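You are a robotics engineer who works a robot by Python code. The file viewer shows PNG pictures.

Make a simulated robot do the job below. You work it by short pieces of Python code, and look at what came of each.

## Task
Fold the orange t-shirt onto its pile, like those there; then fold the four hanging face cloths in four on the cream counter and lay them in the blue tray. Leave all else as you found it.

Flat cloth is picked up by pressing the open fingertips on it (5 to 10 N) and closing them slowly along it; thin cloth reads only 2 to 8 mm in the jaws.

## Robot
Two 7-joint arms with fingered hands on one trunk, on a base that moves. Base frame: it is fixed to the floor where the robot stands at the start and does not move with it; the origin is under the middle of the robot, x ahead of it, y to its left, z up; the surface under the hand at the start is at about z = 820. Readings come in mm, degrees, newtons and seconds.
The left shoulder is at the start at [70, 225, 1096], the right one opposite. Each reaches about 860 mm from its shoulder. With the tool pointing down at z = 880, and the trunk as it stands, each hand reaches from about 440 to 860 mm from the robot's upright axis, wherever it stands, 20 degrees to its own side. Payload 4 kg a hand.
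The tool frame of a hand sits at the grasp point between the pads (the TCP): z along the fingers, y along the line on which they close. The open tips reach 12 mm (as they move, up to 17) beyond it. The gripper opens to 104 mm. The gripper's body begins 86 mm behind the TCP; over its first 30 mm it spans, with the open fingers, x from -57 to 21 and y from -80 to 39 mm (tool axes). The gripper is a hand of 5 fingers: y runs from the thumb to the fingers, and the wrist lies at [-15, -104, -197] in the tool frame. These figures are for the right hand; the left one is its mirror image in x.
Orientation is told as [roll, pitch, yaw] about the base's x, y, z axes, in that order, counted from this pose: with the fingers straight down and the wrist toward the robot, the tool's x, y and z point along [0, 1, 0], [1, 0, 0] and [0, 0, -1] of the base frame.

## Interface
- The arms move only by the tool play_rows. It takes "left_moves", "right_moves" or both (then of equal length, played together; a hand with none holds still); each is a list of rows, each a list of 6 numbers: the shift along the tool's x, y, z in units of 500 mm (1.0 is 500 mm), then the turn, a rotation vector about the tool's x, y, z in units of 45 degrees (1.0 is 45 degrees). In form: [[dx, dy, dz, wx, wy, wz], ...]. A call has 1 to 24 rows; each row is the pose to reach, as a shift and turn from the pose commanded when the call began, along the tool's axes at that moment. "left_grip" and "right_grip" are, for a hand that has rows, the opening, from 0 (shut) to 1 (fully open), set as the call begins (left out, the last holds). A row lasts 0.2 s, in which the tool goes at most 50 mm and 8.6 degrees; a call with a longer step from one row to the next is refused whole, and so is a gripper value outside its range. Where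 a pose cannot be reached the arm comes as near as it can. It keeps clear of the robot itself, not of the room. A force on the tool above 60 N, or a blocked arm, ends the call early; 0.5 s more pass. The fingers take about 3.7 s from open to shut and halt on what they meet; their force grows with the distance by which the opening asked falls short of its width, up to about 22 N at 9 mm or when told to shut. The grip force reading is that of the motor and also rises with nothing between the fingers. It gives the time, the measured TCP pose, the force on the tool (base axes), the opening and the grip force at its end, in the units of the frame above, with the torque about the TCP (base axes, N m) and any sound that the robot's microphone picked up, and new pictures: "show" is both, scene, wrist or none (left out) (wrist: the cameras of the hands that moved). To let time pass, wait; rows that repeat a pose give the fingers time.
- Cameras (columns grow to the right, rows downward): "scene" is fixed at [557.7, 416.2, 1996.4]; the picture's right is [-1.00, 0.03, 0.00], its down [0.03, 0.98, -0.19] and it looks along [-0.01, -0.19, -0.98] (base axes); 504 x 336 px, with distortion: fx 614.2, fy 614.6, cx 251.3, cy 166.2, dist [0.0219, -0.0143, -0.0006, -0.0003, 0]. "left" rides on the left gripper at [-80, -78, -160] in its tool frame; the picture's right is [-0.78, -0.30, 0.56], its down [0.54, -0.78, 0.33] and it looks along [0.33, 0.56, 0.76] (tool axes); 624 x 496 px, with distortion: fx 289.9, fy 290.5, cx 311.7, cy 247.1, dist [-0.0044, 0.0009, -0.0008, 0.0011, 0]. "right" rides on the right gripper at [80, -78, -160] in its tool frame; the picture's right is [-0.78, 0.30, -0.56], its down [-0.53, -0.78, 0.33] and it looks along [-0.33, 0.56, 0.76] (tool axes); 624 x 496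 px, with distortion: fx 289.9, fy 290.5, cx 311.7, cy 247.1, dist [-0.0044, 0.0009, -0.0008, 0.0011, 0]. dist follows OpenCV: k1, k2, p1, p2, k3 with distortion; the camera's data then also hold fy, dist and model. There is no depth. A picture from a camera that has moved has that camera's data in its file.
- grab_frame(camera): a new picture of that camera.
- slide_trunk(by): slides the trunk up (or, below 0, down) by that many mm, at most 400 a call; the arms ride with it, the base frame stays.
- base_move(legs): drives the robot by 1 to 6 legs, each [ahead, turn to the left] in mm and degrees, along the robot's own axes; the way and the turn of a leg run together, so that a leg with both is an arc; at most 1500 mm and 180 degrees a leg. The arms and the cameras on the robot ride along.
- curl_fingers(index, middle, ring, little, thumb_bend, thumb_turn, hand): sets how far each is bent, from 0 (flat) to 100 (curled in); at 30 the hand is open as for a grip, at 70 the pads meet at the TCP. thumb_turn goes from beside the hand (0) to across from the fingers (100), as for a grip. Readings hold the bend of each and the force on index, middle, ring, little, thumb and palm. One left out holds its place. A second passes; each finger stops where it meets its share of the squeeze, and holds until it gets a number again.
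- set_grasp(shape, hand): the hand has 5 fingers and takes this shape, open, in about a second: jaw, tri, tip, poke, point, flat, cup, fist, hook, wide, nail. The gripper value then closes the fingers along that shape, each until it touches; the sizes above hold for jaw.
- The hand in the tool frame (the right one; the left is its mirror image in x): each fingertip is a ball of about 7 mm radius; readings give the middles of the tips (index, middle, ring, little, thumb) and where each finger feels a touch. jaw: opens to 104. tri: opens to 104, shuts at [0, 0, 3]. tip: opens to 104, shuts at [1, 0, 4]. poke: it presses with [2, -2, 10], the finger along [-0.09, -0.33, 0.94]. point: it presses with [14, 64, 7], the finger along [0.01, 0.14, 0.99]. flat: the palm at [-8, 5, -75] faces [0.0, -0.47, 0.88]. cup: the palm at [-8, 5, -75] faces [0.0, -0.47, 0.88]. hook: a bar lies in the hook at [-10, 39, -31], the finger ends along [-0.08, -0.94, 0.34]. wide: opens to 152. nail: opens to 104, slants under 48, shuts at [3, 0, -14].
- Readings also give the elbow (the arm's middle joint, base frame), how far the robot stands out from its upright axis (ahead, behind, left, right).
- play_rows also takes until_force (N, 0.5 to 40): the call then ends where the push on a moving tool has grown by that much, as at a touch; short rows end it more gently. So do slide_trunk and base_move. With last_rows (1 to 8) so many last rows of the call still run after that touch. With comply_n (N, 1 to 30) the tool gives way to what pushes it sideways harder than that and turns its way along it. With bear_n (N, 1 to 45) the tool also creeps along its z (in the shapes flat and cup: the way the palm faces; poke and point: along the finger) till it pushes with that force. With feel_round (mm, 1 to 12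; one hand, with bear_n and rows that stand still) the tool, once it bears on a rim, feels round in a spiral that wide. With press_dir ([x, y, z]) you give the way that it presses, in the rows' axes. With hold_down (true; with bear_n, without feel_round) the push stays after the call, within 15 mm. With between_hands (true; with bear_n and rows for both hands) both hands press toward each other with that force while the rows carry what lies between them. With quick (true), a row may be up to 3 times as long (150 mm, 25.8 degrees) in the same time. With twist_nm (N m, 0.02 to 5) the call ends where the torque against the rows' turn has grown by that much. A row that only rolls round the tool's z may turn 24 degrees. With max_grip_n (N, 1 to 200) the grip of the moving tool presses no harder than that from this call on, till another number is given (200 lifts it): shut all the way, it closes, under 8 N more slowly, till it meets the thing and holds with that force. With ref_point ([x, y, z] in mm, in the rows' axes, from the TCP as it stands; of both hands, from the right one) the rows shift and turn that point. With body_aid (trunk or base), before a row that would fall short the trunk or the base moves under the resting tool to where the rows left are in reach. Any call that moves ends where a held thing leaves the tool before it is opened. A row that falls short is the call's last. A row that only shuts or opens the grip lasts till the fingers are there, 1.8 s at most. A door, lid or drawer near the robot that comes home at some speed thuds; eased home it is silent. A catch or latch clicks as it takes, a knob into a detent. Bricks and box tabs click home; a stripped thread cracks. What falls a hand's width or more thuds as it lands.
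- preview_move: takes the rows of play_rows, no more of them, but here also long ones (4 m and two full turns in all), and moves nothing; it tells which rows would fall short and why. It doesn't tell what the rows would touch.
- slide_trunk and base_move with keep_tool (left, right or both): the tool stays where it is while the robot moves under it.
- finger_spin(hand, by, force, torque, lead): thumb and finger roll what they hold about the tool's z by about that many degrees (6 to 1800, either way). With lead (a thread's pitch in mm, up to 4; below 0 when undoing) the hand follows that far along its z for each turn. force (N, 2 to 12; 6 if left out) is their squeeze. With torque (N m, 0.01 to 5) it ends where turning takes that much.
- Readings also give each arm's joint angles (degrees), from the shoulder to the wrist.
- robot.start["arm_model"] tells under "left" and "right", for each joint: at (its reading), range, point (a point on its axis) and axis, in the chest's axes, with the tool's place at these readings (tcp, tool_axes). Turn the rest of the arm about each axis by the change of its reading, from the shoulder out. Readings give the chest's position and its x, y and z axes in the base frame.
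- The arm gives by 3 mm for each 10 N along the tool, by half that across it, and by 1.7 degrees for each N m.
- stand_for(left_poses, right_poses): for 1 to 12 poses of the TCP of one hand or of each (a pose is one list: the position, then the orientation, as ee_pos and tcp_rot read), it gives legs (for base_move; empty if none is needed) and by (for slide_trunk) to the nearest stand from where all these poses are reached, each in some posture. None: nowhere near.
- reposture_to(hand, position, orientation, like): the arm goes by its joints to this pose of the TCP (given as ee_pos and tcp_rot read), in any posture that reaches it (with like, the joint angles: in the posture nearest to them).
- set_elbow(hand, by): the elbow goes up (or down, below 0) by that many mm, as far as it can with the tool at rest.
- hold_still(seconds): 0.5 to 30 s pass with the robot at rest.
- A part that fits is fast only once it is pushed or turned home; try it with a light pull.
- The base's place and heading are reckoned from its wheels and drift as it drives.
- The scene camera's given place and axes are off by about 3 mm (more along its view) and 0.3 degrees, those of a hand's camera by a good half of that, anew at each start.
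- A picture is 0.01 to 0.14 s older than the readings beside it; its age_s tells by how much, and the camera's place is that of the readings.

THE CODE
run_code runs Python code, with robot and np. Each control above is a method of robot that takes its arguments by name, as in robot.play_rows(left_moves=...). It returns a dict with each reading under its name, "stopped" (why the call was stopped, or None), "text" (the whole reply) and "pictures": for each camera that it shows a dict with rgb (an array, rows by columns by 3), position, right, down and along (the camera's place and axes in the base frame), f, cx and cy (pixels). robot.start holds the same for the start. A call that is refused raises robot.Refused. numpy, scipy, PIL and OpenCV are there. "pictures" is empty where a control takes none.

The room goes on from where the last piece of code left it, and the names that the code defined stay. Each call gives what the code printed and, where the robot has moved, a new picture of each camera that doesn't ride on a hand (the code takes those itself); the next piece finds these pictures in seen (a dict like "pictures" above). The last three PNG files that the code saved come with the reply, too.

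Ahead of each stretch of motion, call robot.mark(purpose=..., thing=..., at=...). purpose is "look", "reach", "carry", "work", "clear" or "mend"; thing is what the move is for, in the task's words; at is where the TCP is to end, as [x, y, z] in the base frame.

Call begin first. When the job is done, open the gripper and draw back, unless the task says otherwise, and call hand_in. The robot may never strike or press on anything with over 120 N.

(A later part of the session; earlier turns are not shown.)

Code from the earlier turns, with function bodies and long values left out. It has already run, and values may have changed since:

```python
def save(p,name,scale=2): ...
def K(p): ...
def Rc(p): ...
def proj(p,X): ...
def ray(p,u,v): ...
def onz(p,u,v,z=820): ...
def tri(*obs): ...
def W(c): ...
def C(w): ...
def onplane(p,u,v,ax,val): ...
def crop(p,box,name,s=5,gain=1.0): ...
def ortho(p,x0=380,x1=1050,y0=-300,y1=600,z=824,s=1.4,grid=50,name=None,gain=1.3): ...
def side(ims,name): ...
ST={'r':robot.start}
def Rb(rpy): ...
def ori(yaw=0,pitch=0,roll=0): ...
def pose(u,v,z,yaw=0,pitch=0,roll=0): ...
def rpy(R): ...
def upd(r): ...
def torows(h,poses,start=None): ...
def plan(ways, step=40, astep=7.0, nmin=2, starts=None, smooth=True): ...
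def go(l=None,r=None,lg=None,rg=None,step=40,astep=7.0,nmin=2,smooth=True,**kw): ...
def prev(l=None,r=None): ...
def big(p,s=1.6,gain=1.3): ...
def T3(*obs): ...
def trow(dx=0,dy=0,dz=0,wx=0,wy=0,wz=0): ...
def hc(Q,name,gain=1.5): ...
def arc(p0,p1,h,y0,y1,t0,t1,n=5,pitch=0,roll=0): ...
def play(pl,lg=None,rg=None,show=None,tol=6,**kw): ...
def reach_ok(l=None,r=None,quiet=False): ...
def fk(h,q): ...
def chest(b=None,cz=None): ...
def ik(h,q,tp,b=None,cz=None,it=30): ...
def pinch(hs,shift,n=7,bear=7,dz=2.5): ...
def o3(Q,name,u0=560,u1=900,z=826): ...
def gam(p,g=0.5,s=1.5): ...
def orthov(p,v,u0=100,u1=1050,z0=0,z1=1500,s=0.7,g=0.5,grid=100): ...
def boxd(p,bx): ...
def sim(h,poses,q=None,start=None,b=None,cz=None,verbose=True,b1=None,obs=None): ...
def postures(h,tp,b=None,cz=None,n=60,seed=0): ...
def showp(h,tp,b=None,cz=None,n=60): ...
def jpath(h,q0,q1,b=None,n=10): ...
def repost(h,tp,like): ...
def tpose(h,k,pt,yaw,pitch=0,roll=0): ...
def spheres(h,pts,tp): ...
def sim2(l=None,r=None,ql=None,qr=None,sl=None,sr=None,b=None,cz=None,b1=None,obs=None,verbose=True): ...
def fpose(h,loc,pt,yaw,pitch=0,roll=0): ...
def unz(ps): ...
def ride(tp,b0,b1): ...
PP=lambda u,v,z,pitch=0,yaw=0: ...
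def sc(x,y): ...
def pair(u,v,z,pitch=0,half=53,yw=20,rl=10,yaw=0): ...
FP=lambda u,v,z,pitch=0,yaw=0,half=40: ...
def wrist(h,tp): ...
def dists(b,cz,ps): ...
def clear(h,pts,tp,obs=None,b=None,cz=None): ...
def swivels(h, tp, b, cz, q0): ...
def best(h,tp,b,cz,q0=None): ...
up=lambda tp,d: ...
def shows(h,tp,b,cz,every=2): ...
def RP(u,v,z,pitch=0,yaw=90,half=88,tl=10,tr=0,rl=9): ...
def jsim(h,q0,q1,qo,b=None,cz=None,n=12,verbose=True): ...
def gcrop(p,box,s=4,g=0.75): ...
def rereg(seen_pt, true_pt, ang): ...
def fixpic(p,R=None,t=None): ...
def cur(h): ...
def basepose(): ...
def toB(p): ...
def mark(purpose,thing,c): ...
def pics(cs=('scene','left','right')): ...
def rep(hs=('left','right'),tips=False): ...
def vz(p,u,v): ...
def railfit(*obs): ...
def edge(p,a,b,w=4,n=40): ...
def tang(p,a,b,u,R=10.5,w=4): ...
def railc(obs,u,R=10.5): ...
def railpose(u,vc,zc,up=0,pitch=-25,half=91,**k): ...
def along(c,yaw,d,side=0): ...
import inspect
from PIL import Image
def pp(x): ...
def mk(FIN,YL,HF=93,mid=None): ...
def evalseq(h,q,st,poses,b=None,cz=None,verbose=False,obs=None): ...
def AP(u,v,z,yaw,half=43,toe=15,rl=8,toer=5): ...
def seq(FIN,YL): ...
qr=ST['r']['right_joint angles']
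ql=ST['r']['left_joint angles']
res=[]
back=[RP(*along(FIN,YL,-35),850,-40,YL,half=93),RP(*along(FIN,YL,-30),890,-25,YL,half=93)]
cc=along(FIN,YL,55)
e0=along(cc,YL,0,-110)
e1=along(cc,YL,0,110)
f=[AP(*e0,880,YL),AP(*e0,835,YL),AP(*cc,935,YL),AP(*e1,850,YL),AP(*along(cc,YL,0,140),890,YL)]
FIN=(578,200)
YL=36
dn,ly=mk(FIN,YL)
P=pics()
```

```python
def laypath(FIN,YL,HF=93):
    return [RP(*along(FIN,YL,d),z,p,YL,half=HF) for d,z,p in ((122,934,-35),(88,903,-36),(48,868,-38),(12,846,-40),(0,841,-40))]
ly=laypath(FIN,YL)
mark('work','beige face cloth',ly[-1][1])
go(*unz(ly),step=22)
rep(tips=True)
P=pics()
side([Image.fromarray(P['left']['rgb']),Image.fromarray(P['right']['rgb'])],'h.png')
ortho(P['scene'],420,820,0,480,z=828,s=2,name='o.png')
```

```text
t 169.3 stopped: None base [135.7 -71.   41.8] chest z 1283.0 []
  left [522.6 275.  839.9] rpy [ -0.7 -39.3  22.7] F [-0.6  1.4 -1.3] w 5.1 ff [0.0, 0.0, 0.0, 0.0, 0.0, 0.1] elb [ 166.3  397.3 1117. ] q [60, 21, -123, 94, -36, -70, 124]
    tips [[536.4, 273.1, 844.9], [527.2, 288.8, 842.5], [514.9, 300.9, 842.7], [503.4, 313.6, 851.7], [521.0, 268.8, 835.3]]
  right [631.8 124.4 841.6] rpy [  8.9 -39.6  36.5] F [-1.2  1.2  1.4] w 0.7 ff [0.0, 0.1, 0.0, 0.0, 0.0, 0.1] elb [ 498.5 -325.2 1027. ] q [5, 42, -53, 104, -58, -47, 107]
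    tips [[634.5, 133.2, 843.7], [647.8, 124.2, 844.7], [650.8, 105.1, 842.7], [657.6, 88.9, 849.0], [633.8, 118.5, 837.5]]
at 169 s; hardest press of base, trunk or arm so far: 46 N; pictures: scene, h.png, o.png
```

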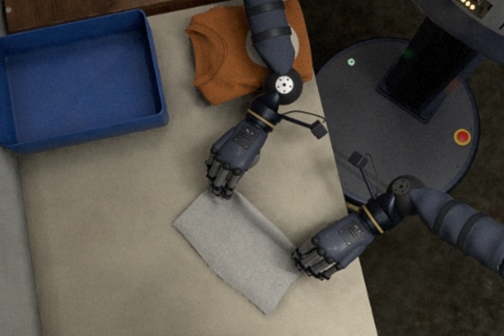

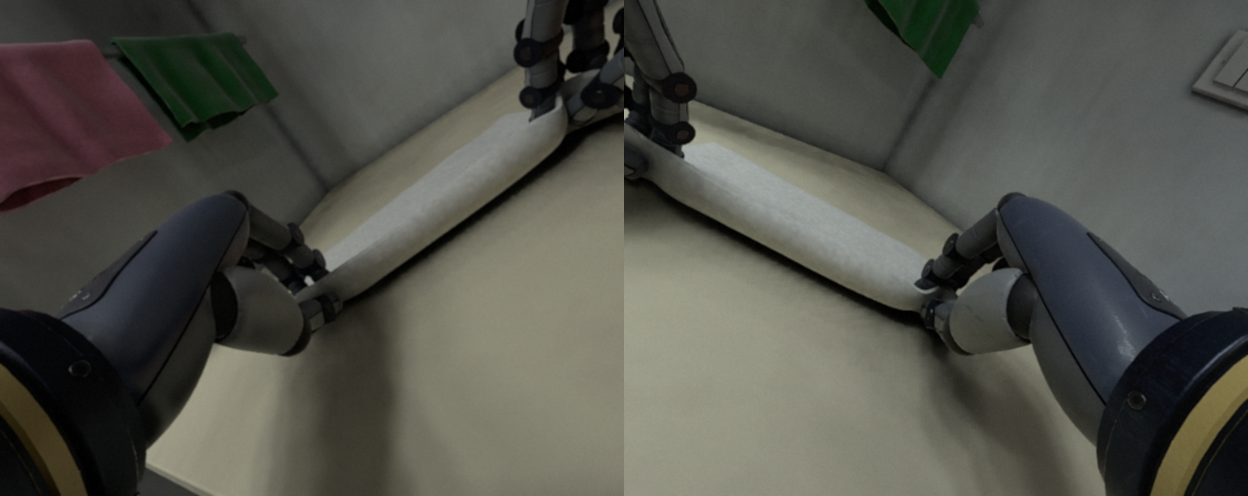

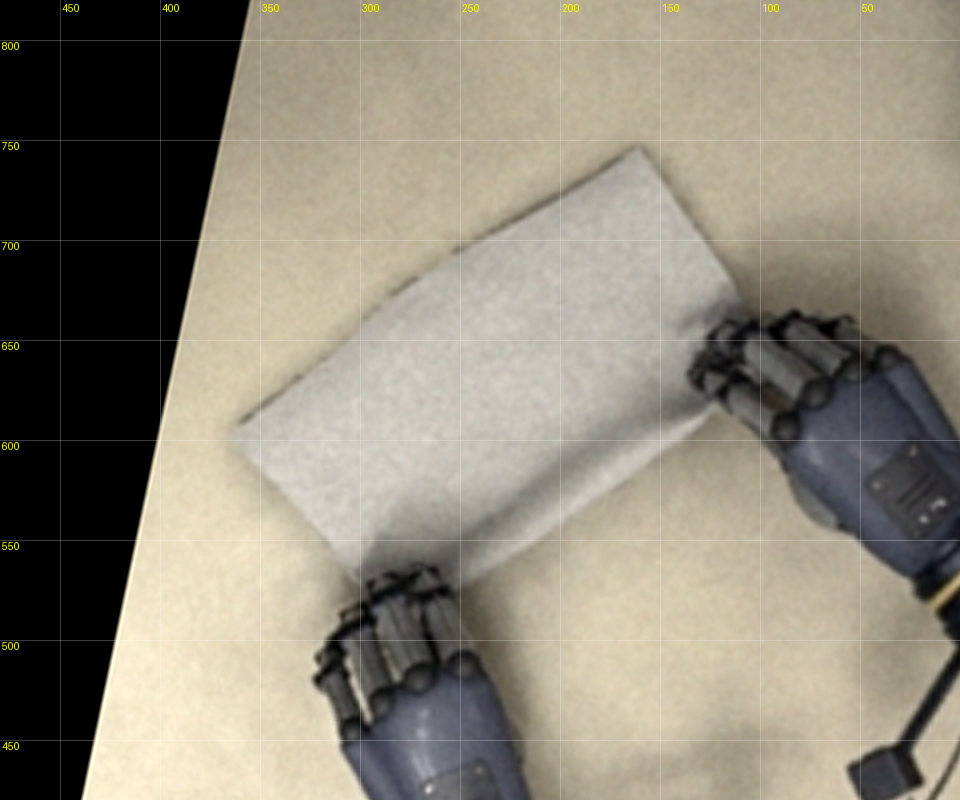

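```python
def release_lay(FIN,YL,HF=93):
    a=[RP(*along(FIN,YL,-4),845,-40,YL,half=HF)]
    mark('clear','beige face cloth' if 'NAME' not in globals() else NAME,RP(*along(FIN,YL,-40),900,-25,YL,half=HF)[1])
    go(*unz(a),lg=0.27,rg=0.27,nmin=5)
    b=[RP(*along(FIN,YL,-36),848,-40,YL,half=HF),RP(*along(FIN,YL,-42),900,-25,YL,half=HF)]
    if ST['ok']: go(*unz(b),step=22)
NAME='beige face cloth'
release_lay(FIN,YL)
rep()
P=pics()
side([Image.fromarray(P['left']['rgb']),Image.fromarray(P['right']['rgb'])],'h.png')
ortho(P['scene'],420,820,0,480,z=828,s=2,name='o.png')
```

```text
t 172.2 stopped: None base [135.6 -70.9  41.8] chest z 1282.6 []
  left [489.  250.2 899.4] rpy [ -4.3 -24.6  25. ] F [-0.2  0.2  1.2] w 27.9 ff [0.1, 0.0, 0.0, 0.0, 0.1, 0.0] elb [ 154.2  429.8 1170. ] q [70, 27, -119, 115, -12, -70, 112]
  right [599.  100.1 900.2] rpy [  9.1 -25.1  35.7] F [-1.6  1.  -1.6] w 27.2 ff [0.0, 0.1, 0.0, 0.1, 0.0, 0.1] elb [ 530.7 -345.9 1063. ] q [8, 50, -52, 126, -25, -60, 86]
at 172 s; hardest press of base, trunk or arm so far: 46 N; pictures: scene, h.png, o.png
```

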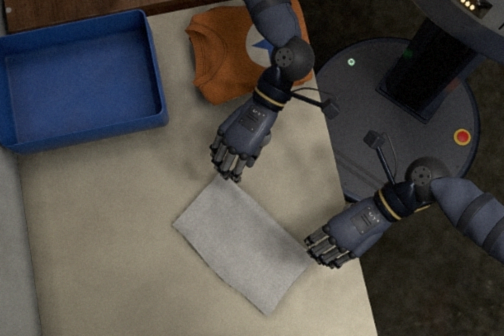

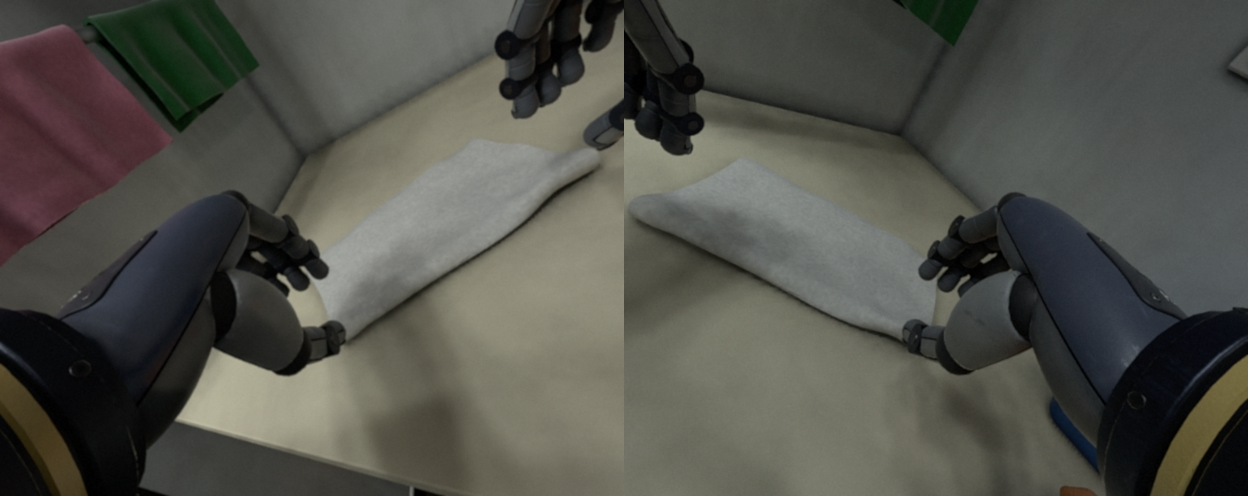

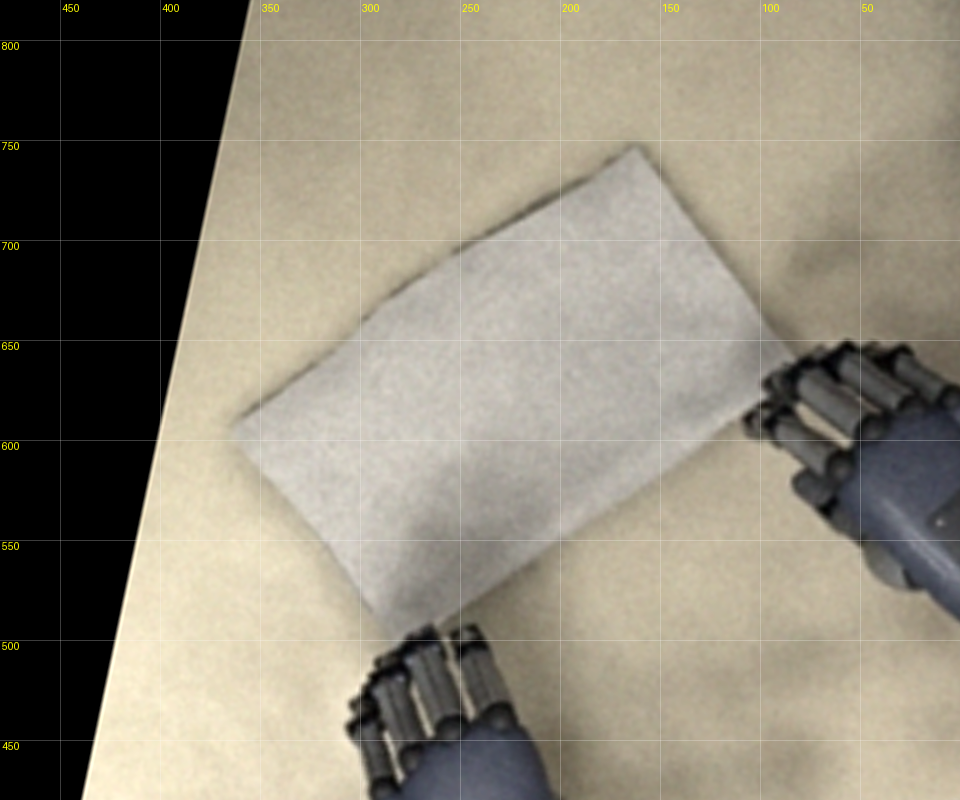

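```python
a=ortho(P['left'],450,800,30,420,z=828,s=1.6,gain=1.8);b=ortho(P['right'],450,800,30,420,z=828,s=1.6,gain=1.8)
side([a,b],'o2.png')
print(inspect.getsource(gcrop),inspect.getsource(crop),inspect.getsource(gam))
```

```text
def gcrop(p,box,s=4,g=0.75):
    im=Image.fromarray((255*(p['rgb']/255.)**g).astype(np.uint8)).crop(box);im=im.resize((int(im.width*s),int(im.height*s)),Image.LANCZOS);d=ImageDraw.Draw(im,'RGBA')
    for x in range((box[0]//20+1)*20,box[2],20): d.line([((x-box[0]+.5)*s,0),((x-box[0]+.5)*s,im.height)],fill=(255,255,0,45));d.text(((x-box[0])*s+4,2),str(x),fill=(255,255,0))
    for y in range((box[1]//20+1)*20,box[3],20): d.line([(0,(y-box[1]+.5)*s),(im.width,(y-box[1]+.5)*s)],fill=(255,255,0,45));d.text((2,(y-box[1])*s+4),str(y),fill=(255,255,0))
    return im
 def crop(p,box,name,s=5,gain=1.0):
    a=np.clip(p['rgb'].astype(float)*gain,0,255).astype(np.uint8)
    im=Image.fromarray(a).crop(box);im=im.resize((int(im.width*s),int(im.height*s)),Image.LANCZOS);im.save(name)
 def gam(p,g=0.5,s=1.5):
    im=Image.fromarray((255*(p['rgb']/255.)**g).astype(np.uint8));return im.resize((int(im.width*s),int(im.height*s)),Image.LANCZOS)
at 172 s; hardest press of base, trunk or arm so far: 46 N; pictures: o2.png
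```

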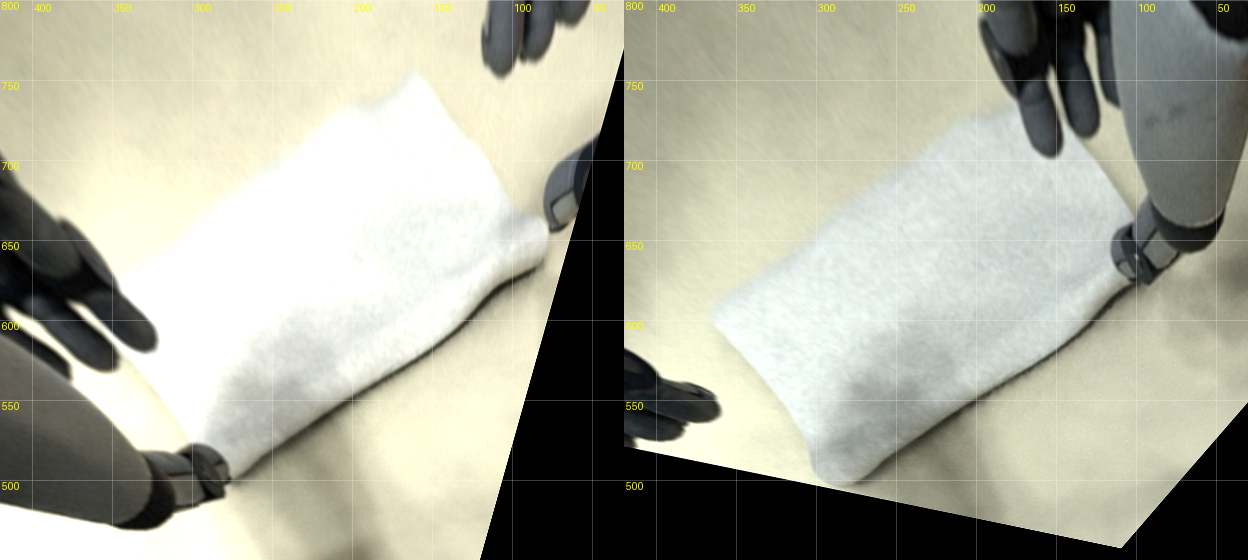

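```python
def foldgeo(A,B,C_,D):
    A,B,C_,D=[np.array(x,float) for x in (A,B,C_,D)]
    m0=(B+D)/2;m1=(A+C_)/2;y0=np.degrees(np.arctan2(*(D-B)[::-1]));y1=np.degrees(np.arctan2(*(C_-A)[::-1]))
    return dict(m0=m0,m1=m1,y0=y0,y1=y1,w=(np.linalg.norm(D-B)+np.linalg.norm(C_-A))/2,L=np.linalg.norm(m1-m0))
g=foldgeo((497,285),(637,82),(606,365),(748,162));print(g)
HA=46
hov=AP(*along(g['m0'],g['y0'],0,17),885,g['y0'],half=HA)
# right hand by rows
rw=[pose(668,118,915,yaw=80,pitch=-10,roll=4),hov[1]]
qr=sim('right',rw)
ql0=ST['r']['left_joint angles']
for like in ([56,-4,-78,64,58,-47,-20],[62,-3,-89,64,66,-41,-15]):
    q,e,pts=ik('left',like,hov[0],it=60);print(np.round(q),e,np.round(pts[3]),clear('left',pts,hov[0]))
    gp,w,path=jsim('left',ql0,q,qr);print(np.round(path))
sim2([pose(560,190,915,yaw=-8,pitch=-12,roll=-2),hov[0]],rw)
reach_ok([pose(560,190,915,yaw=-8,pitch=-12,roll=-2),hov[0]],rw)
```

```text
{'m0': array([692.5, 122. ]), 'm1': array([551.5, 325. ]), 'y0': np.float64(35.78107386189255), 'y1': np.float64(36.27661935831702), 'w': np.float64(136.01597684895998), 'L': np.float64(247.1639132235934)}
  r [668. 118. 915.] err 0 q [60, 63, -87, 105, 66, -23, 10] elb [ 635. -310. 1200.] wr [ 672.  -22. 1090.] near {'fan': 5}
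  r [720. 163. 885.] err 0 q [66, 38, -83, 60, 115, -60, -71] elb [ 649. -168. 1174.] wr [ 797.   89. 1081.] near {'fan': -4}
[ 56.  -3. -79.  68.  56. -49. -16.] 0.4383633090061594 [ 267.  296. 1100.] {'wall': 190, 'lowc': 139, 'upc': 302, 'counter': 141, 'back': 366, 'tray': 169, 'fan': 394, 'cab': 395, 'upr': 280, 'torso': 16}
left gap 32 {'torso': 16} path [[490.0, 251.0, 899.0], [530.0, 242.0, 873.0], [567.0, 211.0, 864.0], [604.0, 164.0, 868.0], [645.0, 109.0, 885.0]]
[[490. 251. 899.]
 [504. 250. 889.]
 [517. 247. 880.]
 [530. 242. 873.]
 [542. 234. 868.]
 [554. 224. 865.]
 [567. 211. 864.]
 [579. 197. 863.]
 [591. 181. 865.]
 [604. 164. 868.]
 [617. 146. 872.]
 [631. 128. 878.]
 [645. 109. 885.]]
[ 63.  -3. -90.  68.  63. -42. -11.] 0.3983473698495135 [ 279.  311. 1132.] {'wall': 172, 'lowc': 122, 'upc': 299, 'counter': 141, 'back': 366, 'tray': 169, 'fan': 394, 'cab': 395, 'upr': 242, 'torso': 22}
left gap 32 {'torso': 22} path [[490.0, 251.0, 899.0], [522.0, 243.0, 865.0], [556.0, 214.0, 853.0], [597.0, 165.0, 860.0], [645.0, 109.0, 885.0]]
[[490. 251. 899.]
 [501. 251. 885.]
 [512. 248. 874.]
 [522. 243. 865.]
 [533. 236. 859.]
 [544. 226. 854.]
 [556. 214. 853.]
 [569. 199. 853.]
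 [582. 183. 855.]
 [597. 165. 860.]
 [612. 147. 866.]
 [628. 128. 875.]
 [645. 109. 885.]]
gap 51
    l [560. 190. 915.] err 0 q [89, 14, -125, 101, 15, -30, 93] elb [ 236.  407. 1264.] {}
    r [668. 118. 915.] err 0 q [60, 63, -87, 105, 66, -23, 10] elb [ 635. -310. 1200.] {'fan': 5}
gap 21
    l [645. 109. 885.] err 0 q [90, -13, -132, 68, 99, -12, 0] elb [ 335.  288. 1267.] {'torso': 14}
    r [720. 163. 885.] err 0 q [66, 38, -83, 60, 115, -60, -71] elb [ 649. -168. 1174.] {'fan': -4}
at 172 s; hardest press of base, trunk or arm so far: 46 N; pictures: scene
```

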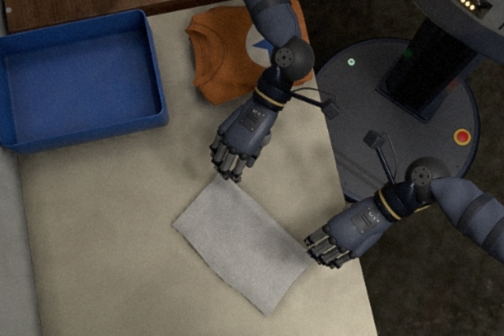

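```python
hov=AP(*along(g['m0'],g['y0'],0,17),900,g['y0'],half=HA)
qr0=ST['r']['right_joint angles']
def foldpath(g,HA,ins=30,h=72,zend=849,z0=834,n=6):
    p0=np.array(along(g['m0'],g['y0'],0,ins));p1=np.array(along(g['m1'],g['y1'],0,-ins));out=[]
    for t in np.linspace(0,1,n+1)[1:]:
        s=(1-np.cos(np.pi*t))/2;p=p0*(1-s)+p1*s
        out.append(AP(*p,z0+(zend-z0)*s+h*np.sin(np.pi*t),g['y0']*(1-s)+g['y1']*s,half=HA))
    return out
fp=foldpath(g,HA);dnp=AP(*along(g['m0'],g['y0'],0,17),836,g['y0'],half=HA)
o=sorted(swivels('right',hov[1],basepose(),None,[53,40,-63,67,99,-66,-65]),key=lambda x:x[0][2])
for q,pts,m,cl in o:
    if -85<q[2]<-10:
        out,Q=evalseq('right',q,hov[1],[dnp[1]]+[x[1] for x in fp])
        gp,w,path=jsim('right',qr0,q,ql0,verbose=False)
        print(np.round(q).astype(int).tolist(),np.round(pts[3]),'m',[x[1] for x in out],'cl',min((x[2],x[3]) for x in out),'| way',round(gp),{k:v for k,v in w.items() if v<60},'zmin',round(path[:,2].min()))
o=sorted(swivels('left',hov[0],basepose(),None,[56,-4,-78,64,58,-47,-20]),key=lambda x:x[0][2])
for q,pts,m,cl in o:
    if -115<q[2]<-60:
        out,Q=evalseq('left',q,hov[0],[dnp[0]]+[x[0] for x in fp])
        gp,w,path=jsim('left',ql0,q,qr,verbose=False)
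        print(np.round(q).astype(int).tolist(),np.round(pts[3]),'m',[x[1] for x in out],'cl',[(x[2],x[3]) for x in out],'| way',round(gp),{k:v for k,v in w.items() if v<60},'zmin',round(path[:,2].min()))
```

```text
[63, 39, -74, 62, 108, -65, -68] [ 646. -174. 1163.] m [49, 52, 53, 51, 45, 38, 33] cl (44, 'torso') | way 44 {'counter': 51, 'fan': 50} zmin 787
[57, 37, -62, 62, 100, -69, -66] [ 636. -173. 1142.] m [47, 49, 48, 49, 43, 37, 32] cl (41, 'torso') | way 44 {'fan': 56} zmin 795
[57, 37, -62, 62, 100, -69, -66] [ 636. -173. 1142.] m [47, 49, 48, 49, 43, 37, 32] cl (41, 'torso') | way 44 {'fan': 56} zmin 795
[52, 34, -51, 62, 91, -74, -66] [ 625. -168. 1120.] m [42, 44, 43, 43, 41, 35, 30] cl (37, 'torso') | way 44 {} zmin 805
[48, 31, -40, 62, 83, -80, -66] [ 611. -160. 1100.] m [37, 39, 38, 38, 38, 32, 28] cl (32, 'torso') | way 44 {} zmin 816
[45, 27, -29, 62, 74, -85, -67] [ 596. -147. 1081.] m [32, 33, 32, 32, 34, 29, 26] cl (27, 'torso') | way 44 {} zmin 828
[42, 22, -19, 62, 65, -91, -69] [ 580. -131. 1066.] m [27, 28, 27, 27, 29, 25, 23] cl (21, 'torso') | way 44 {} zmin 843
[77, -4, -108, 70, 76, -30, -1] [ 304.  323. 1203.] m [16, 18, 24, 31, 37, 36, 35] cl [(18, 'torso'), (23, 'torso'), (35, 'torso'), (47, 'torso'), (58, 'torso'), (49, 'lowc'), (45, 'lowc')] | way 29 {'torso': 27} zmin 845
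[70, -3, -98, 70, 69, -37, -5] [ 291.  322. 1170.] m [17, 20, 26, 33, 40, 46, 47] cl [(17, 'torso'), (22, 'torso'), (34, 'torso'), (47, 'torso'), (59, 'torso'), (52, 'lowc'), (47, 'lowc')] | way 29 {'torso': 26} zmin 852
[64, -2, -88, 70, 63, -44, -10] [ 280.  315. 1137.] m [18, 20, 26, 33, 40, 46, 49] cl [(14, 'torso'), (19, 'torso'), (31, 'torso'), (44, 'torso'), (57, 'torso'), (55, 'lowc'), (51, 'lowc')] | way 29 {'torso': 23} zmin 861
[57, -3, -78, 70, 56, -50, -15] [ 269.  300. 1106.] m [17, 20, 25, 32, 39, 45, 48] cl [(9, 'torso'), (14, 'torso'), (26, 'torso'), (39, 'torso'), (52, 'torso'), (60, 'lowc'), (56, 'lowc')] | way 29 {'torso': 17} zmin 871
[57, -3, -78, 70, 56, -50, -15] [ 269.  300. 1106.] m [17, 20, 25, 32, 39, 45, 48] cl [(9, 'torso'), (14, 'torso'), (26, 'torso'), (39, 'torso'), (52, 'torso'), (60, 'lowc'), (56, 'lowc')] | way 29 {'torso': 17} zmin 871
[50, -5, -68, 70, 49, -56, -20] [ 260.  278. 1079.] m [16, 18, 23, 30, 36, 42, 45] cl [(2, 'torso'), (6, 'torso'), (18, 'torso'), (31, 'torso'), (43, 'torso'), (53, 'torso'), (58, 'torso')] | way 29 {'torso': 9} zmin 882
at 172 s; hardest press of base, trunk or arm so far: 46 N; pictures: none, as the robot has not moved
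```

```python
res=[]
for hz in (880,):
  hv=AP(*along(g['m0'],g['y0'],0,17),hz,g['y0'],half=HA)
  for mu,mv in ((690,150),(700,175),(680,190),(720,180),(660,170)):
    for my in (40,55,70):
      for mp in (-25,-10,5):
        for mz in (885,):
          rw=[pose(mu,mv,mz,yaw=my,pitch=mp,roll=4),hv[1]]
          out,Q=evalseq('right',qr0,cur('right'),rw+[dnp[1]]+[x[1] for x in fp])
          res.append((min(x[2] for x in out[:2]),min(x[2] for x in out),min(x[1] for x in out),mu,mv,mz,my,mp,np.round(Q[1]).astype(int).tolist()))
for x in sorted(res,key=lambda x:-x[0])[:14]:print(x)
```

```text
(52, 39, 20, 680, 190, 885, 40, 5, [54, 35, -57, 59, 96, -71, -68])
(50, 39, 20, 720, 180, 885, 40, 5, [54, 35, -58, 59, 96, -70, -69])
(47, 39, 20, 700, 175, 885, 40, 5, [54, 35, -58, 59, 96, -70, -68])
(46, 40, 20, 680, 190, 885, 55, 5, [55, 35, -61, 59, 98, -69, -69])
(43, 39, 19, 660, 170, 885, 40, 5, [54, 35, -58, 59, 96, -70, -68])
(39, 39, 20, 700, 175, 885, 55, 5, [55, 35, -61, 59, 99, -69, -69])
(39, 39, 19, 660, 170, 885, 55, 5, [55, 35, -61, 59, 99, -69, -69])
(37, 37, 19, 690, 150, 885, 40, 5, [54, 35, -58, 59, 96, -70, -69])
(37, 37, 20, 720, 180, 885, 55, 5, [55, 35, -61, 59, 99, -69, -69])
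(33, 33, 19, 680, 190, 885, 70, 5, [57, 36, -65, 59, 102, -67, -69])
(31, 31, 19, 690, 150, 885, 55, 5, [56, 36, -62, 59, 99, -68, -69])
(29, 29, 19, 660, 170, 885, 70, 5, [57, 36, -65, 59, 102, -67, -69])
(28, 28, 20, 680, 190, 885, 40, -10, [59, 37, -69, 59, 105, -65, -69])
(26, 26, 20, 720, 180, 885, 70, 5, [57, 36, -66, 59, 102, -67, -69])
at 172 s; hardest press of base, trunk or arm so far: 46 N; pictures: none, as the robot has not moved
```

```python
hov=AP(*along(g['m0'],g['y0'],0,17),872,g['y0'],half=HA)
lw=[pose(560,185,905,yaw=-10,pitch=-12,roll=-2),hov[0]];rw=[pose(705,170,893,yaw=44,pitch=3,roll=4),hov[1]]
l,r=unz([dnp]+fp)
sim2(lw+l,rw+r)
print(reach_ok(lw+l,rw+r))
```

```text
gap 42
    l [560. 185. 905.] err 0 q [88, 13, -126, 99, 13, -28, 93] elb [ 240.  403. 1259.] {}
    r [705. 170. 893.] err 0 q [43, 42, -57, 95, 36, -63, 47] elb [ 613. -223. 1101.] {}
gap 32
    l [645. 109. 872.] err 0 q [88, -14, -133, 66, 98, -12, -1] elb [ 335.  286. 1256.] {'torso': 12}
    r [720. 163. 872.] err 0 q [54, 35, -60, 58, 97, -69, -70] elb [ 628. -165. 1126.] {}
gap 32
    l [645. 109. 836.] err 0 q [81, -14, -132, 60, 99, -12, -6] elb [ 332.  280. 1220.] {'torso': 14}
    r [720. 163. 836.] err 1 q [52, 31, -60, 51, 98, -67, -75] elb [ 619. -152. 1113.] {}
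gap 32
    l [631. 130. 871.] err 0 q [90, -11, -135, 70, 97, -9, 1] elb [ 327.  302. 1266.] {'torso': 17}
    r [705. 184. 871.] err 0 q [55, 32, -61, 58, 96, -68, -67] elb [ 625. -152. 1123.] {}
gap 32
    l [611. 158. 900.] err 0 q [96, -6, -136, 79, 96, -7, 4] elb [ 313.  326. 1302.] {'torso': 23}
    r [686. 212. 900.] err 0 q [57, 31, -62, 62, 95, -68, -61] elb [ 627. -139. 1132.] {}
gap 32
    l [585. 197. 914.] err 1 q [98, 2, -135, 85, 96, -7, -1] elb [ 284.  361. 1315.] {'torso': 32}
    r [659. 251. 914.] err 0 q [59, 26, -63, 62, 92, -67, -56] elb [ 622. -111. 1135.] {}
gap 32
    l [559. 235. 908.] err 0 q [96, 10, -133, 88, 98, -9, -10] elb [ 251.  395. 1305.] {}
    r [633. 289. 908.] err 0 q [60, 20, -64, 57, 91, -66, -54] elb [ 609.  -76. 1134.] {}
gap 32
    l [539. 263. 884.] err 0 q [91, 16, -131, 87, 100, -10, -19] elb [ 224.  416. 1276.] {}
    r [613. 318. 884.] err 0 q [60, 13, -65, 50, 90, -63, -56] elb [ 590.  -46. 1127.] {}
gap 32
    l [532. 274. 849.] err 0 q [85, 18, -128, 83, 101, -11, -27] elb [ 215.  419. 1241.] {}
    r [606. 328. 849.] err 0 q [59, 9, -65, 41, 90, -61, -61] elb [ 571.  -25. 1118.] {}
True
at 172 s; hardest press of base, trunk or arm so far: 46 N; pictures: scene
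```

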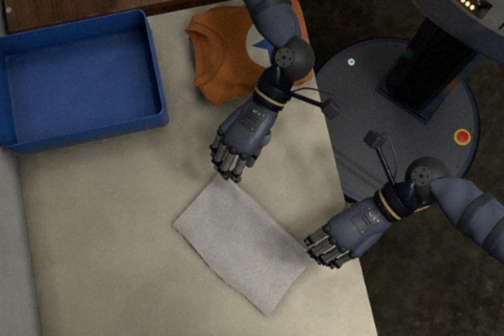

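```python
mark('reach',NAME,dnp[1])
go(lw,rw,lg=0.26,rg=0.26,step=42,astep=7.5)
rep(tips=True)
P=pics()
side([Image.fromarray(P['left']['rgb']),Image.fromarray(P['right']['rgb'])],'h.png')
a=ortho(P['left'],560,800,20,260,z=828,s=2.4,gain=1.2,grid=20);b=ortho(P['right'],560,800,20,260,z=828,s=2.4,gain=1.2,grid=20)
side([a,b],'o2.png')
```

```text
t 176.1 stopped: None base [135.7 -71.   41.8] chest z 1283.8 []
  left [645.9 109.4 872.7] rpy [  8.   -2.1 -39.1] F [ 0.6 -0.   0. ] w 26.2 ff [0.0, 0.0, 0.1, 0.0, 0.0, 0.1] elb [ 349.3  250.1 1288. ] q [94, -21, -146, 66, -10, 3, 123]
    tips [[658.2, 92.9, 868.7], [669.8, 105.4, 871.6], [679.7, 118.0, 877.7], [689.4, 125.9, 891.1], [629.5, 123.8, 868.9]]
  right [718.5 163.3 872. ] rpy [  4.    0.3 120.8] F [ 1.2  1.7 -0.2] w 26.9 ff [0.0, 0.0, 0.1, 0.0, 0.0, 0.0] elb [ 624.3 -164.1 1124. ] q [54, 34, -58, 57, 96, -70, -70]
    tips [[702.7, 179.2, 868.2], [717.2, 187.2, 866.4], [730.8, 196.0, 869.9], [743.4, 205.4, 880.7], [729.5, 144.6, 869.2]]
at 176 s; hardest press of base, trunk or arm so far: 46 N; pictures: scene, h.png, o2.png
```

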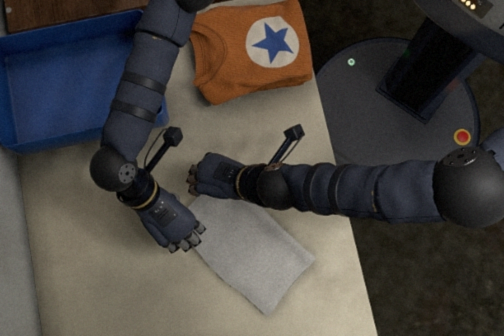

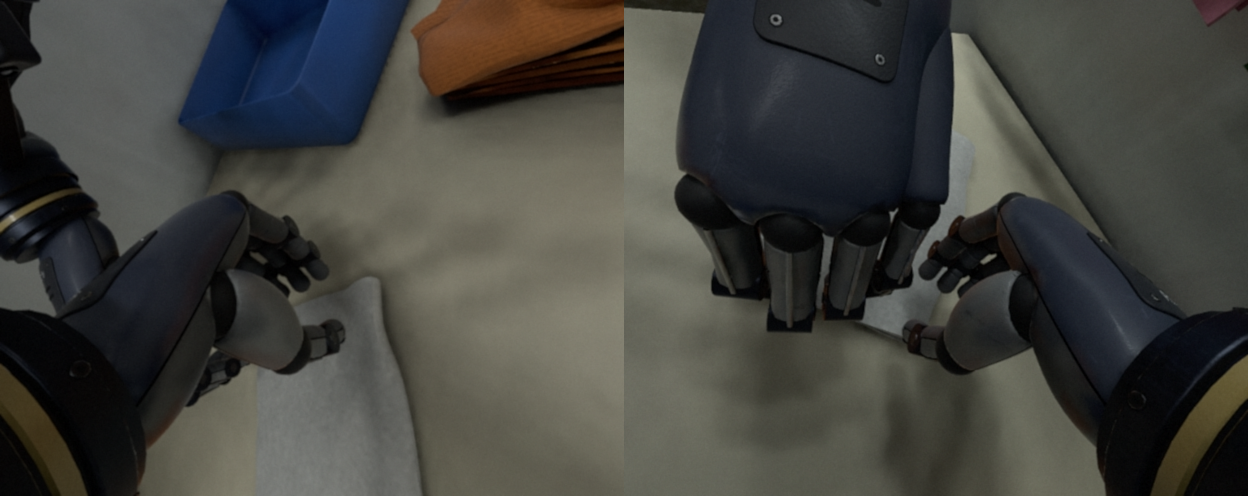

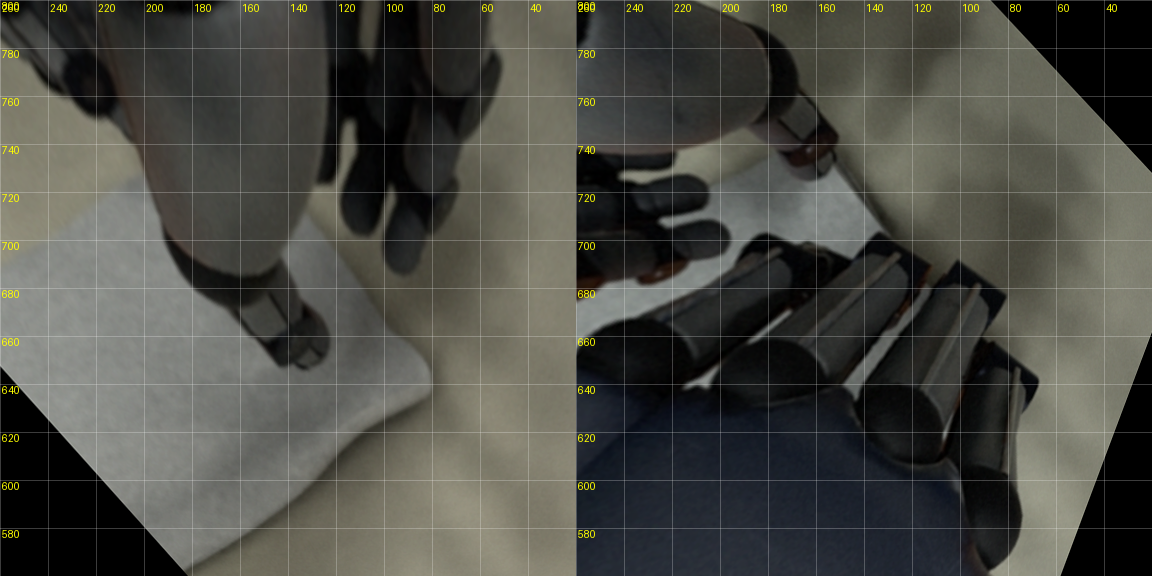

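```python
dnp=(AP(*along(g['m0'],g['y0'],0,13),838,g['y0'],half=HA)[0],AP(*along(g['m0'],g['y0'],0,17),838,g['y0'],half=HA)[1])
l,r=unz([dnp]+fp)
sim2(l,r)
print(robot.preview_move(left_moves=torows('left',l),right_moves=torows('right',r))['text'][:900])
o=swivels('left',cur('left'),basepose(),None,ST['r']['left_joint angles'])
for q,pts,m,cl in o: print(np.round(q).astype(int).tolist(),np.round(pts[3]),round(m),cl['torso'])
```

```text
gap 31
    l [648. 106. 838.] err 0 q [86, -21, -145, 60, -32, 4, 139] elb [ 348.  251. 1249.] {'torso': 7}
    r [720. 163. 838.] err 0 q [52, 31, -58, 52, 96, -68, -75] elb [ 618. -152. 1112.] {}
gap 32
    l [631. 130. 871.] err 0 q [94, -16, -144, 70, -32, 2, 140] elb [ 340.  277. 1290.] {'torso': 9}
    r [705. 184. 871.] err 0 q [54, 32, -59, 58, 95, -68, -67] elb [ 623. -151. 1121.] {}
gap 32
    l [611. 158. 900.] err 1 q [99, -10, -143, 78, -33, 1, 139] elb [ 324.  304. 1322.] {'torso': 16}
    r [686. 212. 900.] err 0 q [56, 30, -60, 62, 93, -69, -61] elb [ 625. -138. 1130.] {}
gap 32
    l [585. 197. 914.] err 1 q [102, -2, -142, 85, -35, 1, 137] elb [ 298.  341. 1336.] {'torso': 25}
    r [659. 251. 914.] err 0 q [59, 26, -62, 61, 91, -68, -56] elb [ 621. -110. 1133.] {}
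gap 32
    l [559. 235. 908.] err 0 q [101, 6, -141, 88, -38, 2, 133] elb [ 269.  376. 1329.] {}
    r [633. 289. 908.] err 0 q [60, 19, -63, 57, 89, -66, -54] elb [ 607.  -76. 1132.] {}
gap 32
    l [539. 263. 884.] err 0 q [96, 11, -140, 87, -41, 3, 129] elb [ 246.  399. 1304.] {}
    r [613. 318. 884.] err 0 q [59, 13, -64, 50, 88, -63, -56] elb [ 589.  -46. 1126.] {}
gap 32
    l [532. 274. 849.] err 0 q [90, 13, -137, 83, -44, 4, 126] elb [ 237.  407. 1268.] {}
    r [606. 328. 849.] err 0 q [58, 8, -64, 41, 89, -61, -62] elb [ 569.  -25. 1117.] {}
every row is in reach
left fingertips at the last pose, as now bent (base frame): [[477.0, 365.0, 845.0], [485.0, 380.0, 847.0], [492.0, 394.0, 853.0], [499.0, 405.0, 867.0], [442.0, 389.0, 845.0]]
right fingertips at the last pose, as now bent (base frame): [[503.0, 458.0, 845.0], [515.0, 470.0, 844.0], [526.0, 481.0, 847.0], [536.0, 494.0, 858.0], [537.0, 431.0, 846.0]]
[93, -20, -145, 66, -27, 3, 138] [ 349.  255. 1286.] 2 8
[93, -20, -144, 66, -39, 4, 149] [ 348.  257. 1285.] 3 8
[93, -19, -143, 66, -51, 4, 160] [ 347.  261. 1282.] 4 9
[92, -18, -141, 66, -63, 6, 169] [ 345.  266. 1277.] 3 11
[93, -20, -145, 66, -27, 3, 138] [ 349.  255. 1286.] 2 8
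[93, -20, -145, 66, -28, 3, 139] [ 349.  255. 1286.] 2 8
[94, -21, -146, 66, -16, 3, 128] [ 350.  252. 1288.] 1 7
[93, -20, -145, 66, -28, 3, 139] [ 349.  255. 1286.] 2 8
[94, -21, -146, 66, -16, 3, 128] [ 350.  252. 1288.] 1 7
[93, -20, -145, 66, -28, 3, 139] [ 349.  255. 1286.] 2 8
[94, -21, -146, 66, -16, 3, 128] [ 350.  252. 1288.] 1 7
[93, -20, -145, 66, -28, 3, 139] [ 349.  255. 1286.] 2 8
[94, -21, -146, 66, -16, 3, 128] [ 350.  252. 1288.] 1 7
[93, -20, -145, 66, -28, 3, 139] [ 349.  255. 1286.] 2 8
[94, -21, -146, 66, -16, 3, 128] [ 350.  252. 1288.] 1 7
[93, -20, -145, 66, -28, 3, 139] [ 349.  255. 1286.] 2 8
[94, -21, -146, 66, -16, 3, 128] [ 350.  252. 1288.] 1 7
[93, -20, -145, 66, -28, 3, 139] [ 349.  255. 1286.] 2 8
[94, -21, -146, 66, -16, 3, 128] [ 350.  252. 1288.] 1 7
[93, -20, -145, 66, -28, 3, 139] [ 349.  255. 1286.] 2 8
at 176 s; hardest press of base, trunk or arm so far: 46 N; pictures: scene
```

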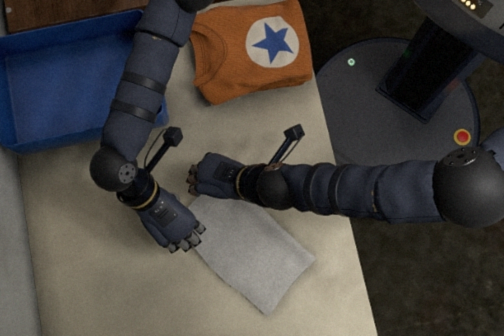

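```python
mark('reach',NAME,dnp[1])
go(dnp[0],dnp[1],nmin=3,step=20)
rep()
if ST['ok']:
    mark('work',NAME,dnp[1])
    pinch(('left','right'),{'left':-13,'right':13},n=7,bear=7)
rep(tips=True)
P=pics()
side([gam(P['left'],0.75,1.3),gam(P['right'],0.75,1.3)],'h.png')
```

```text
t 177.2 stopped: None base [135.7 -71.   41.8] chest z 1284.0 []
  left [647.3 105.8 839.2] rpy [  7.8  -2.2 -39.4] F [0.9 2.2 1.7] w 26.2 ff [0.1, 0.0, 0.0, 0.1, 0.0, 0.1] elb [ 348.4  246.2 1253. ] q [87, -22, -147, 60, -11, 4, 120]
  right [720.5 162.2 838.3] rpy [  3.9   0.2 120.7] F [-0.3  0.8  2.4] w 26.9 ff [0.0, 0.1, 0.0, 0.0, 0.0, 0.0] elb [ 615.1 -150.7 1112. ] q [52, 31, -58, 51, 96, -68, -75]
pressed {'left': np.float64(5.9), 'right': np.float64(5.7)} {'left': array([646.4, 105.9, 835.7]), 'right': array([719.8, 162.2, 835.7])}
t 181.0 stopped: None base [135.7 -71.   41.8] chest z 1283.9 []
  left [640.  113.4 835.1] rpy [  8.1  -2.6 -39.4] F [ 3.5 -0.5  9.3] w 5.4 ff [0.0, 0.0, 0.0, 0.0, 0.0, 0.0] elb [ 344.8  257.3 1250. ] q [87, -19, -146, 61, -12, 3, 118]
    tips [[644.4, 101.7, 830.8], [655.9, 115.8, 832.8], [660.4, 131.6, 839.0], [670.9, 140.8, 853.7], [635.2, 116.3, 834.8]]
  right [713.8 173.  836.3] rpy [  3.8   0.3 120.7] F [0.6 0.7 6.1] w 0.0 ff [0.0, 0.0, 0.0, 0.1, 0.0, 0.0] elb [ 612.7 -143.  1110. ] q [52, 29, -58, 50, 95, -67, -74]
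    tips [[699.4, 169.9, 833.1], [722.3, 181.0, 832.2], [737.3, 186.5, 834.2], [749.8, 196.7, 845.8], [714.3, 161.7, 833.1]]
at 181 s; hardest press of base, trunk or arm so far: 46 N; pictures: scene, h.png
```

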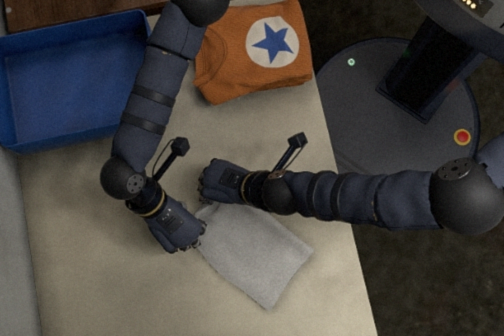

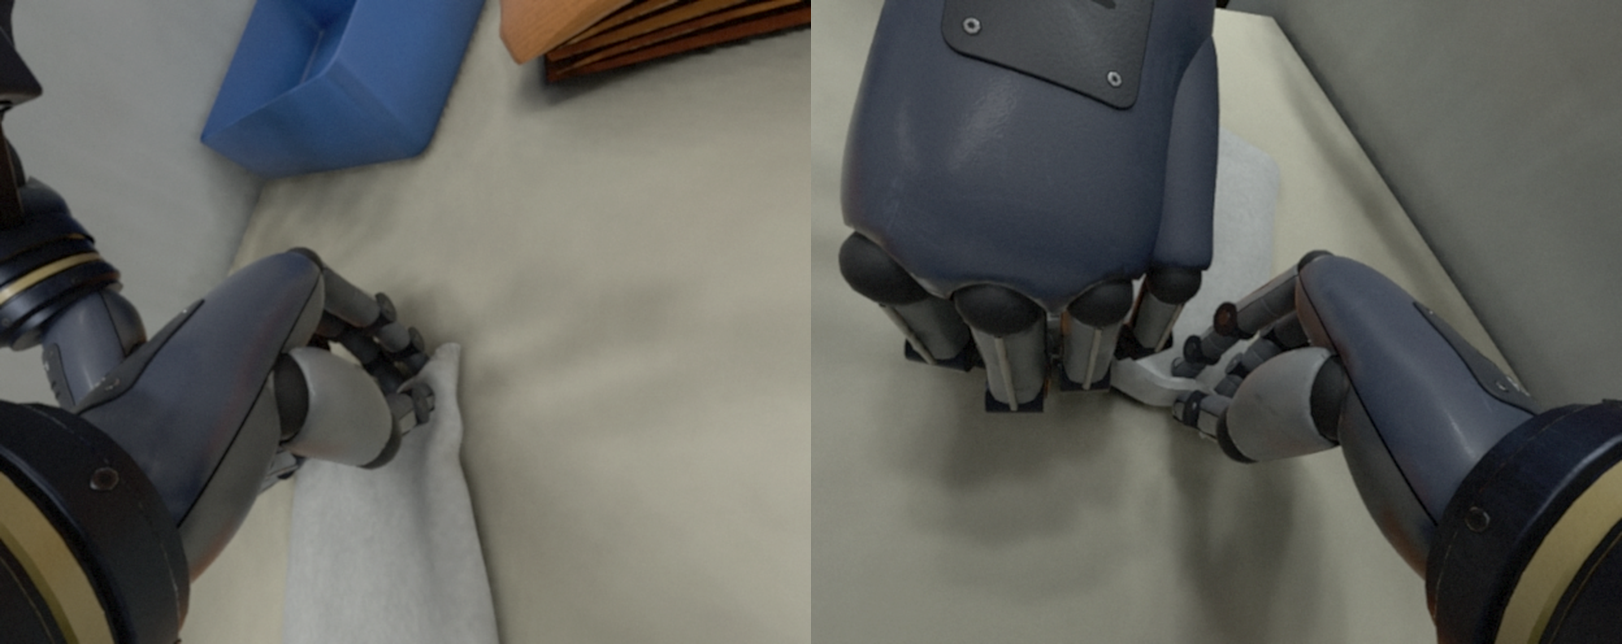

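```python
fp=foldpath(g,HA,ins=27,h=72)
mark('work',NAME,fp[-1][1])
go(*unz(fp[:3]),step=26)
rep(tips=True)
P=pics()
side([gam(P['left'],0.75,1.3),gam(P['right'],0.75,1.3)],'h.png')
ortho(P['scene'],420,820,0,480,z=828,s=2,name='o.png')
```

```text
t 182.9 stopped: None base [135.7 -71.   41.8] chest z 1284.2 []
  left [583.8 198.1 909.5] rpy [  7.1  -1.8 -39.5] F [ 3.3 -0.5  1.1] w 3.4 ff [0.1, 0.0, 0.0, 0.1, 0.0, 0.0] elb [ 295.6  343.3 1330. ] q [101, -2, -142, 84, -27, 3, 127]
    tips [[588.0, 186.3, 905.1], [598.5, 201.7, 906.8], [603.4, 217.0, 912.8], [613.2, 227.6, 927.7], [579.6, 199.7, 908.3]]
  right [659.2 251.  910.8] rpy [  4.    0.4 121.2] F [-0.1  1.  -0.7] w 0.0 ff [0.0, 0.1, 0.1, 0.1, 0.0, 0.1] elb [ 615.6 -107.8 1130. ] q [58, 25, -60, 60, 90, -69, -56]
    tips [[644.9, 247.7, 907.6], [667.7, 259.0, 906.7], [682.6, 264.7, 908.6], [695.1, 275.0, 920.1], [659.8, 239.6, 907.6]]
at 183 s; hardest press of base, trunk or arm so far: 46 N; pictures: scene, h.png, o.png
```

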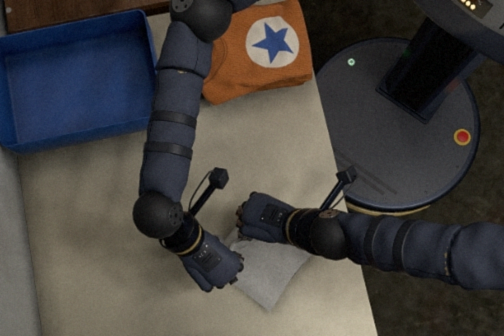

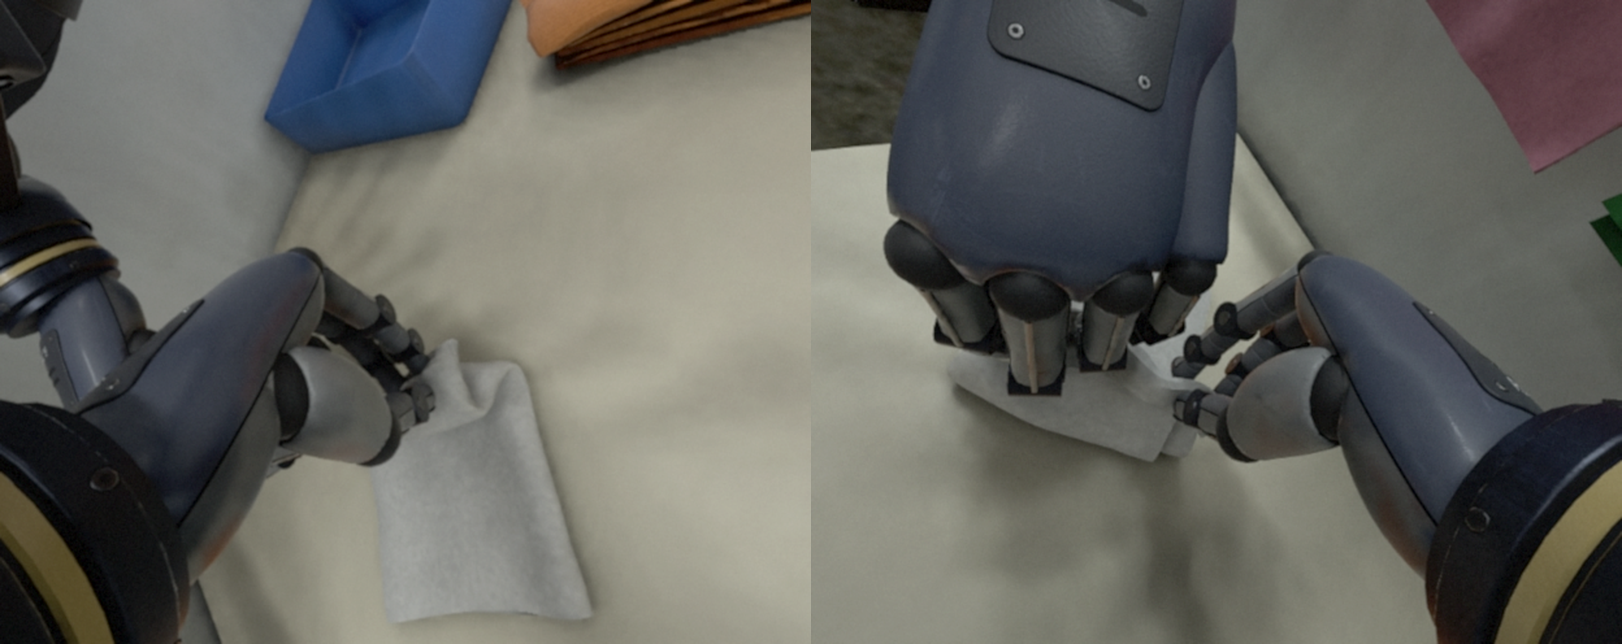

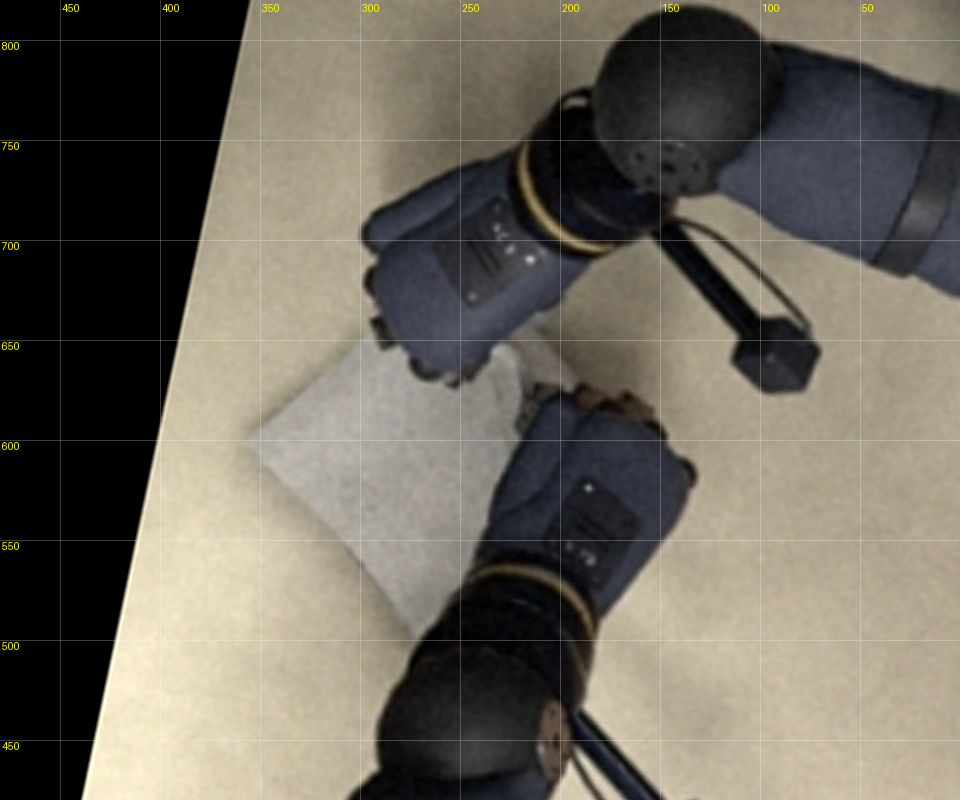

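```python
a=ortho(P['left'],460,720,140,400,z=828,s=2.6,gain=1.2,grid=20)
b=gcrop(P['left'],(270,230,430,370),s=4.5)
side([a,b],'o2.png')
gcrop(P['right'],(90,230,350,380),s=4.5).save('c.png')
```

```text
at 183 s; hardest press of base, trunk or arm so far: 46 N; pictures: o2.png, c.png
```

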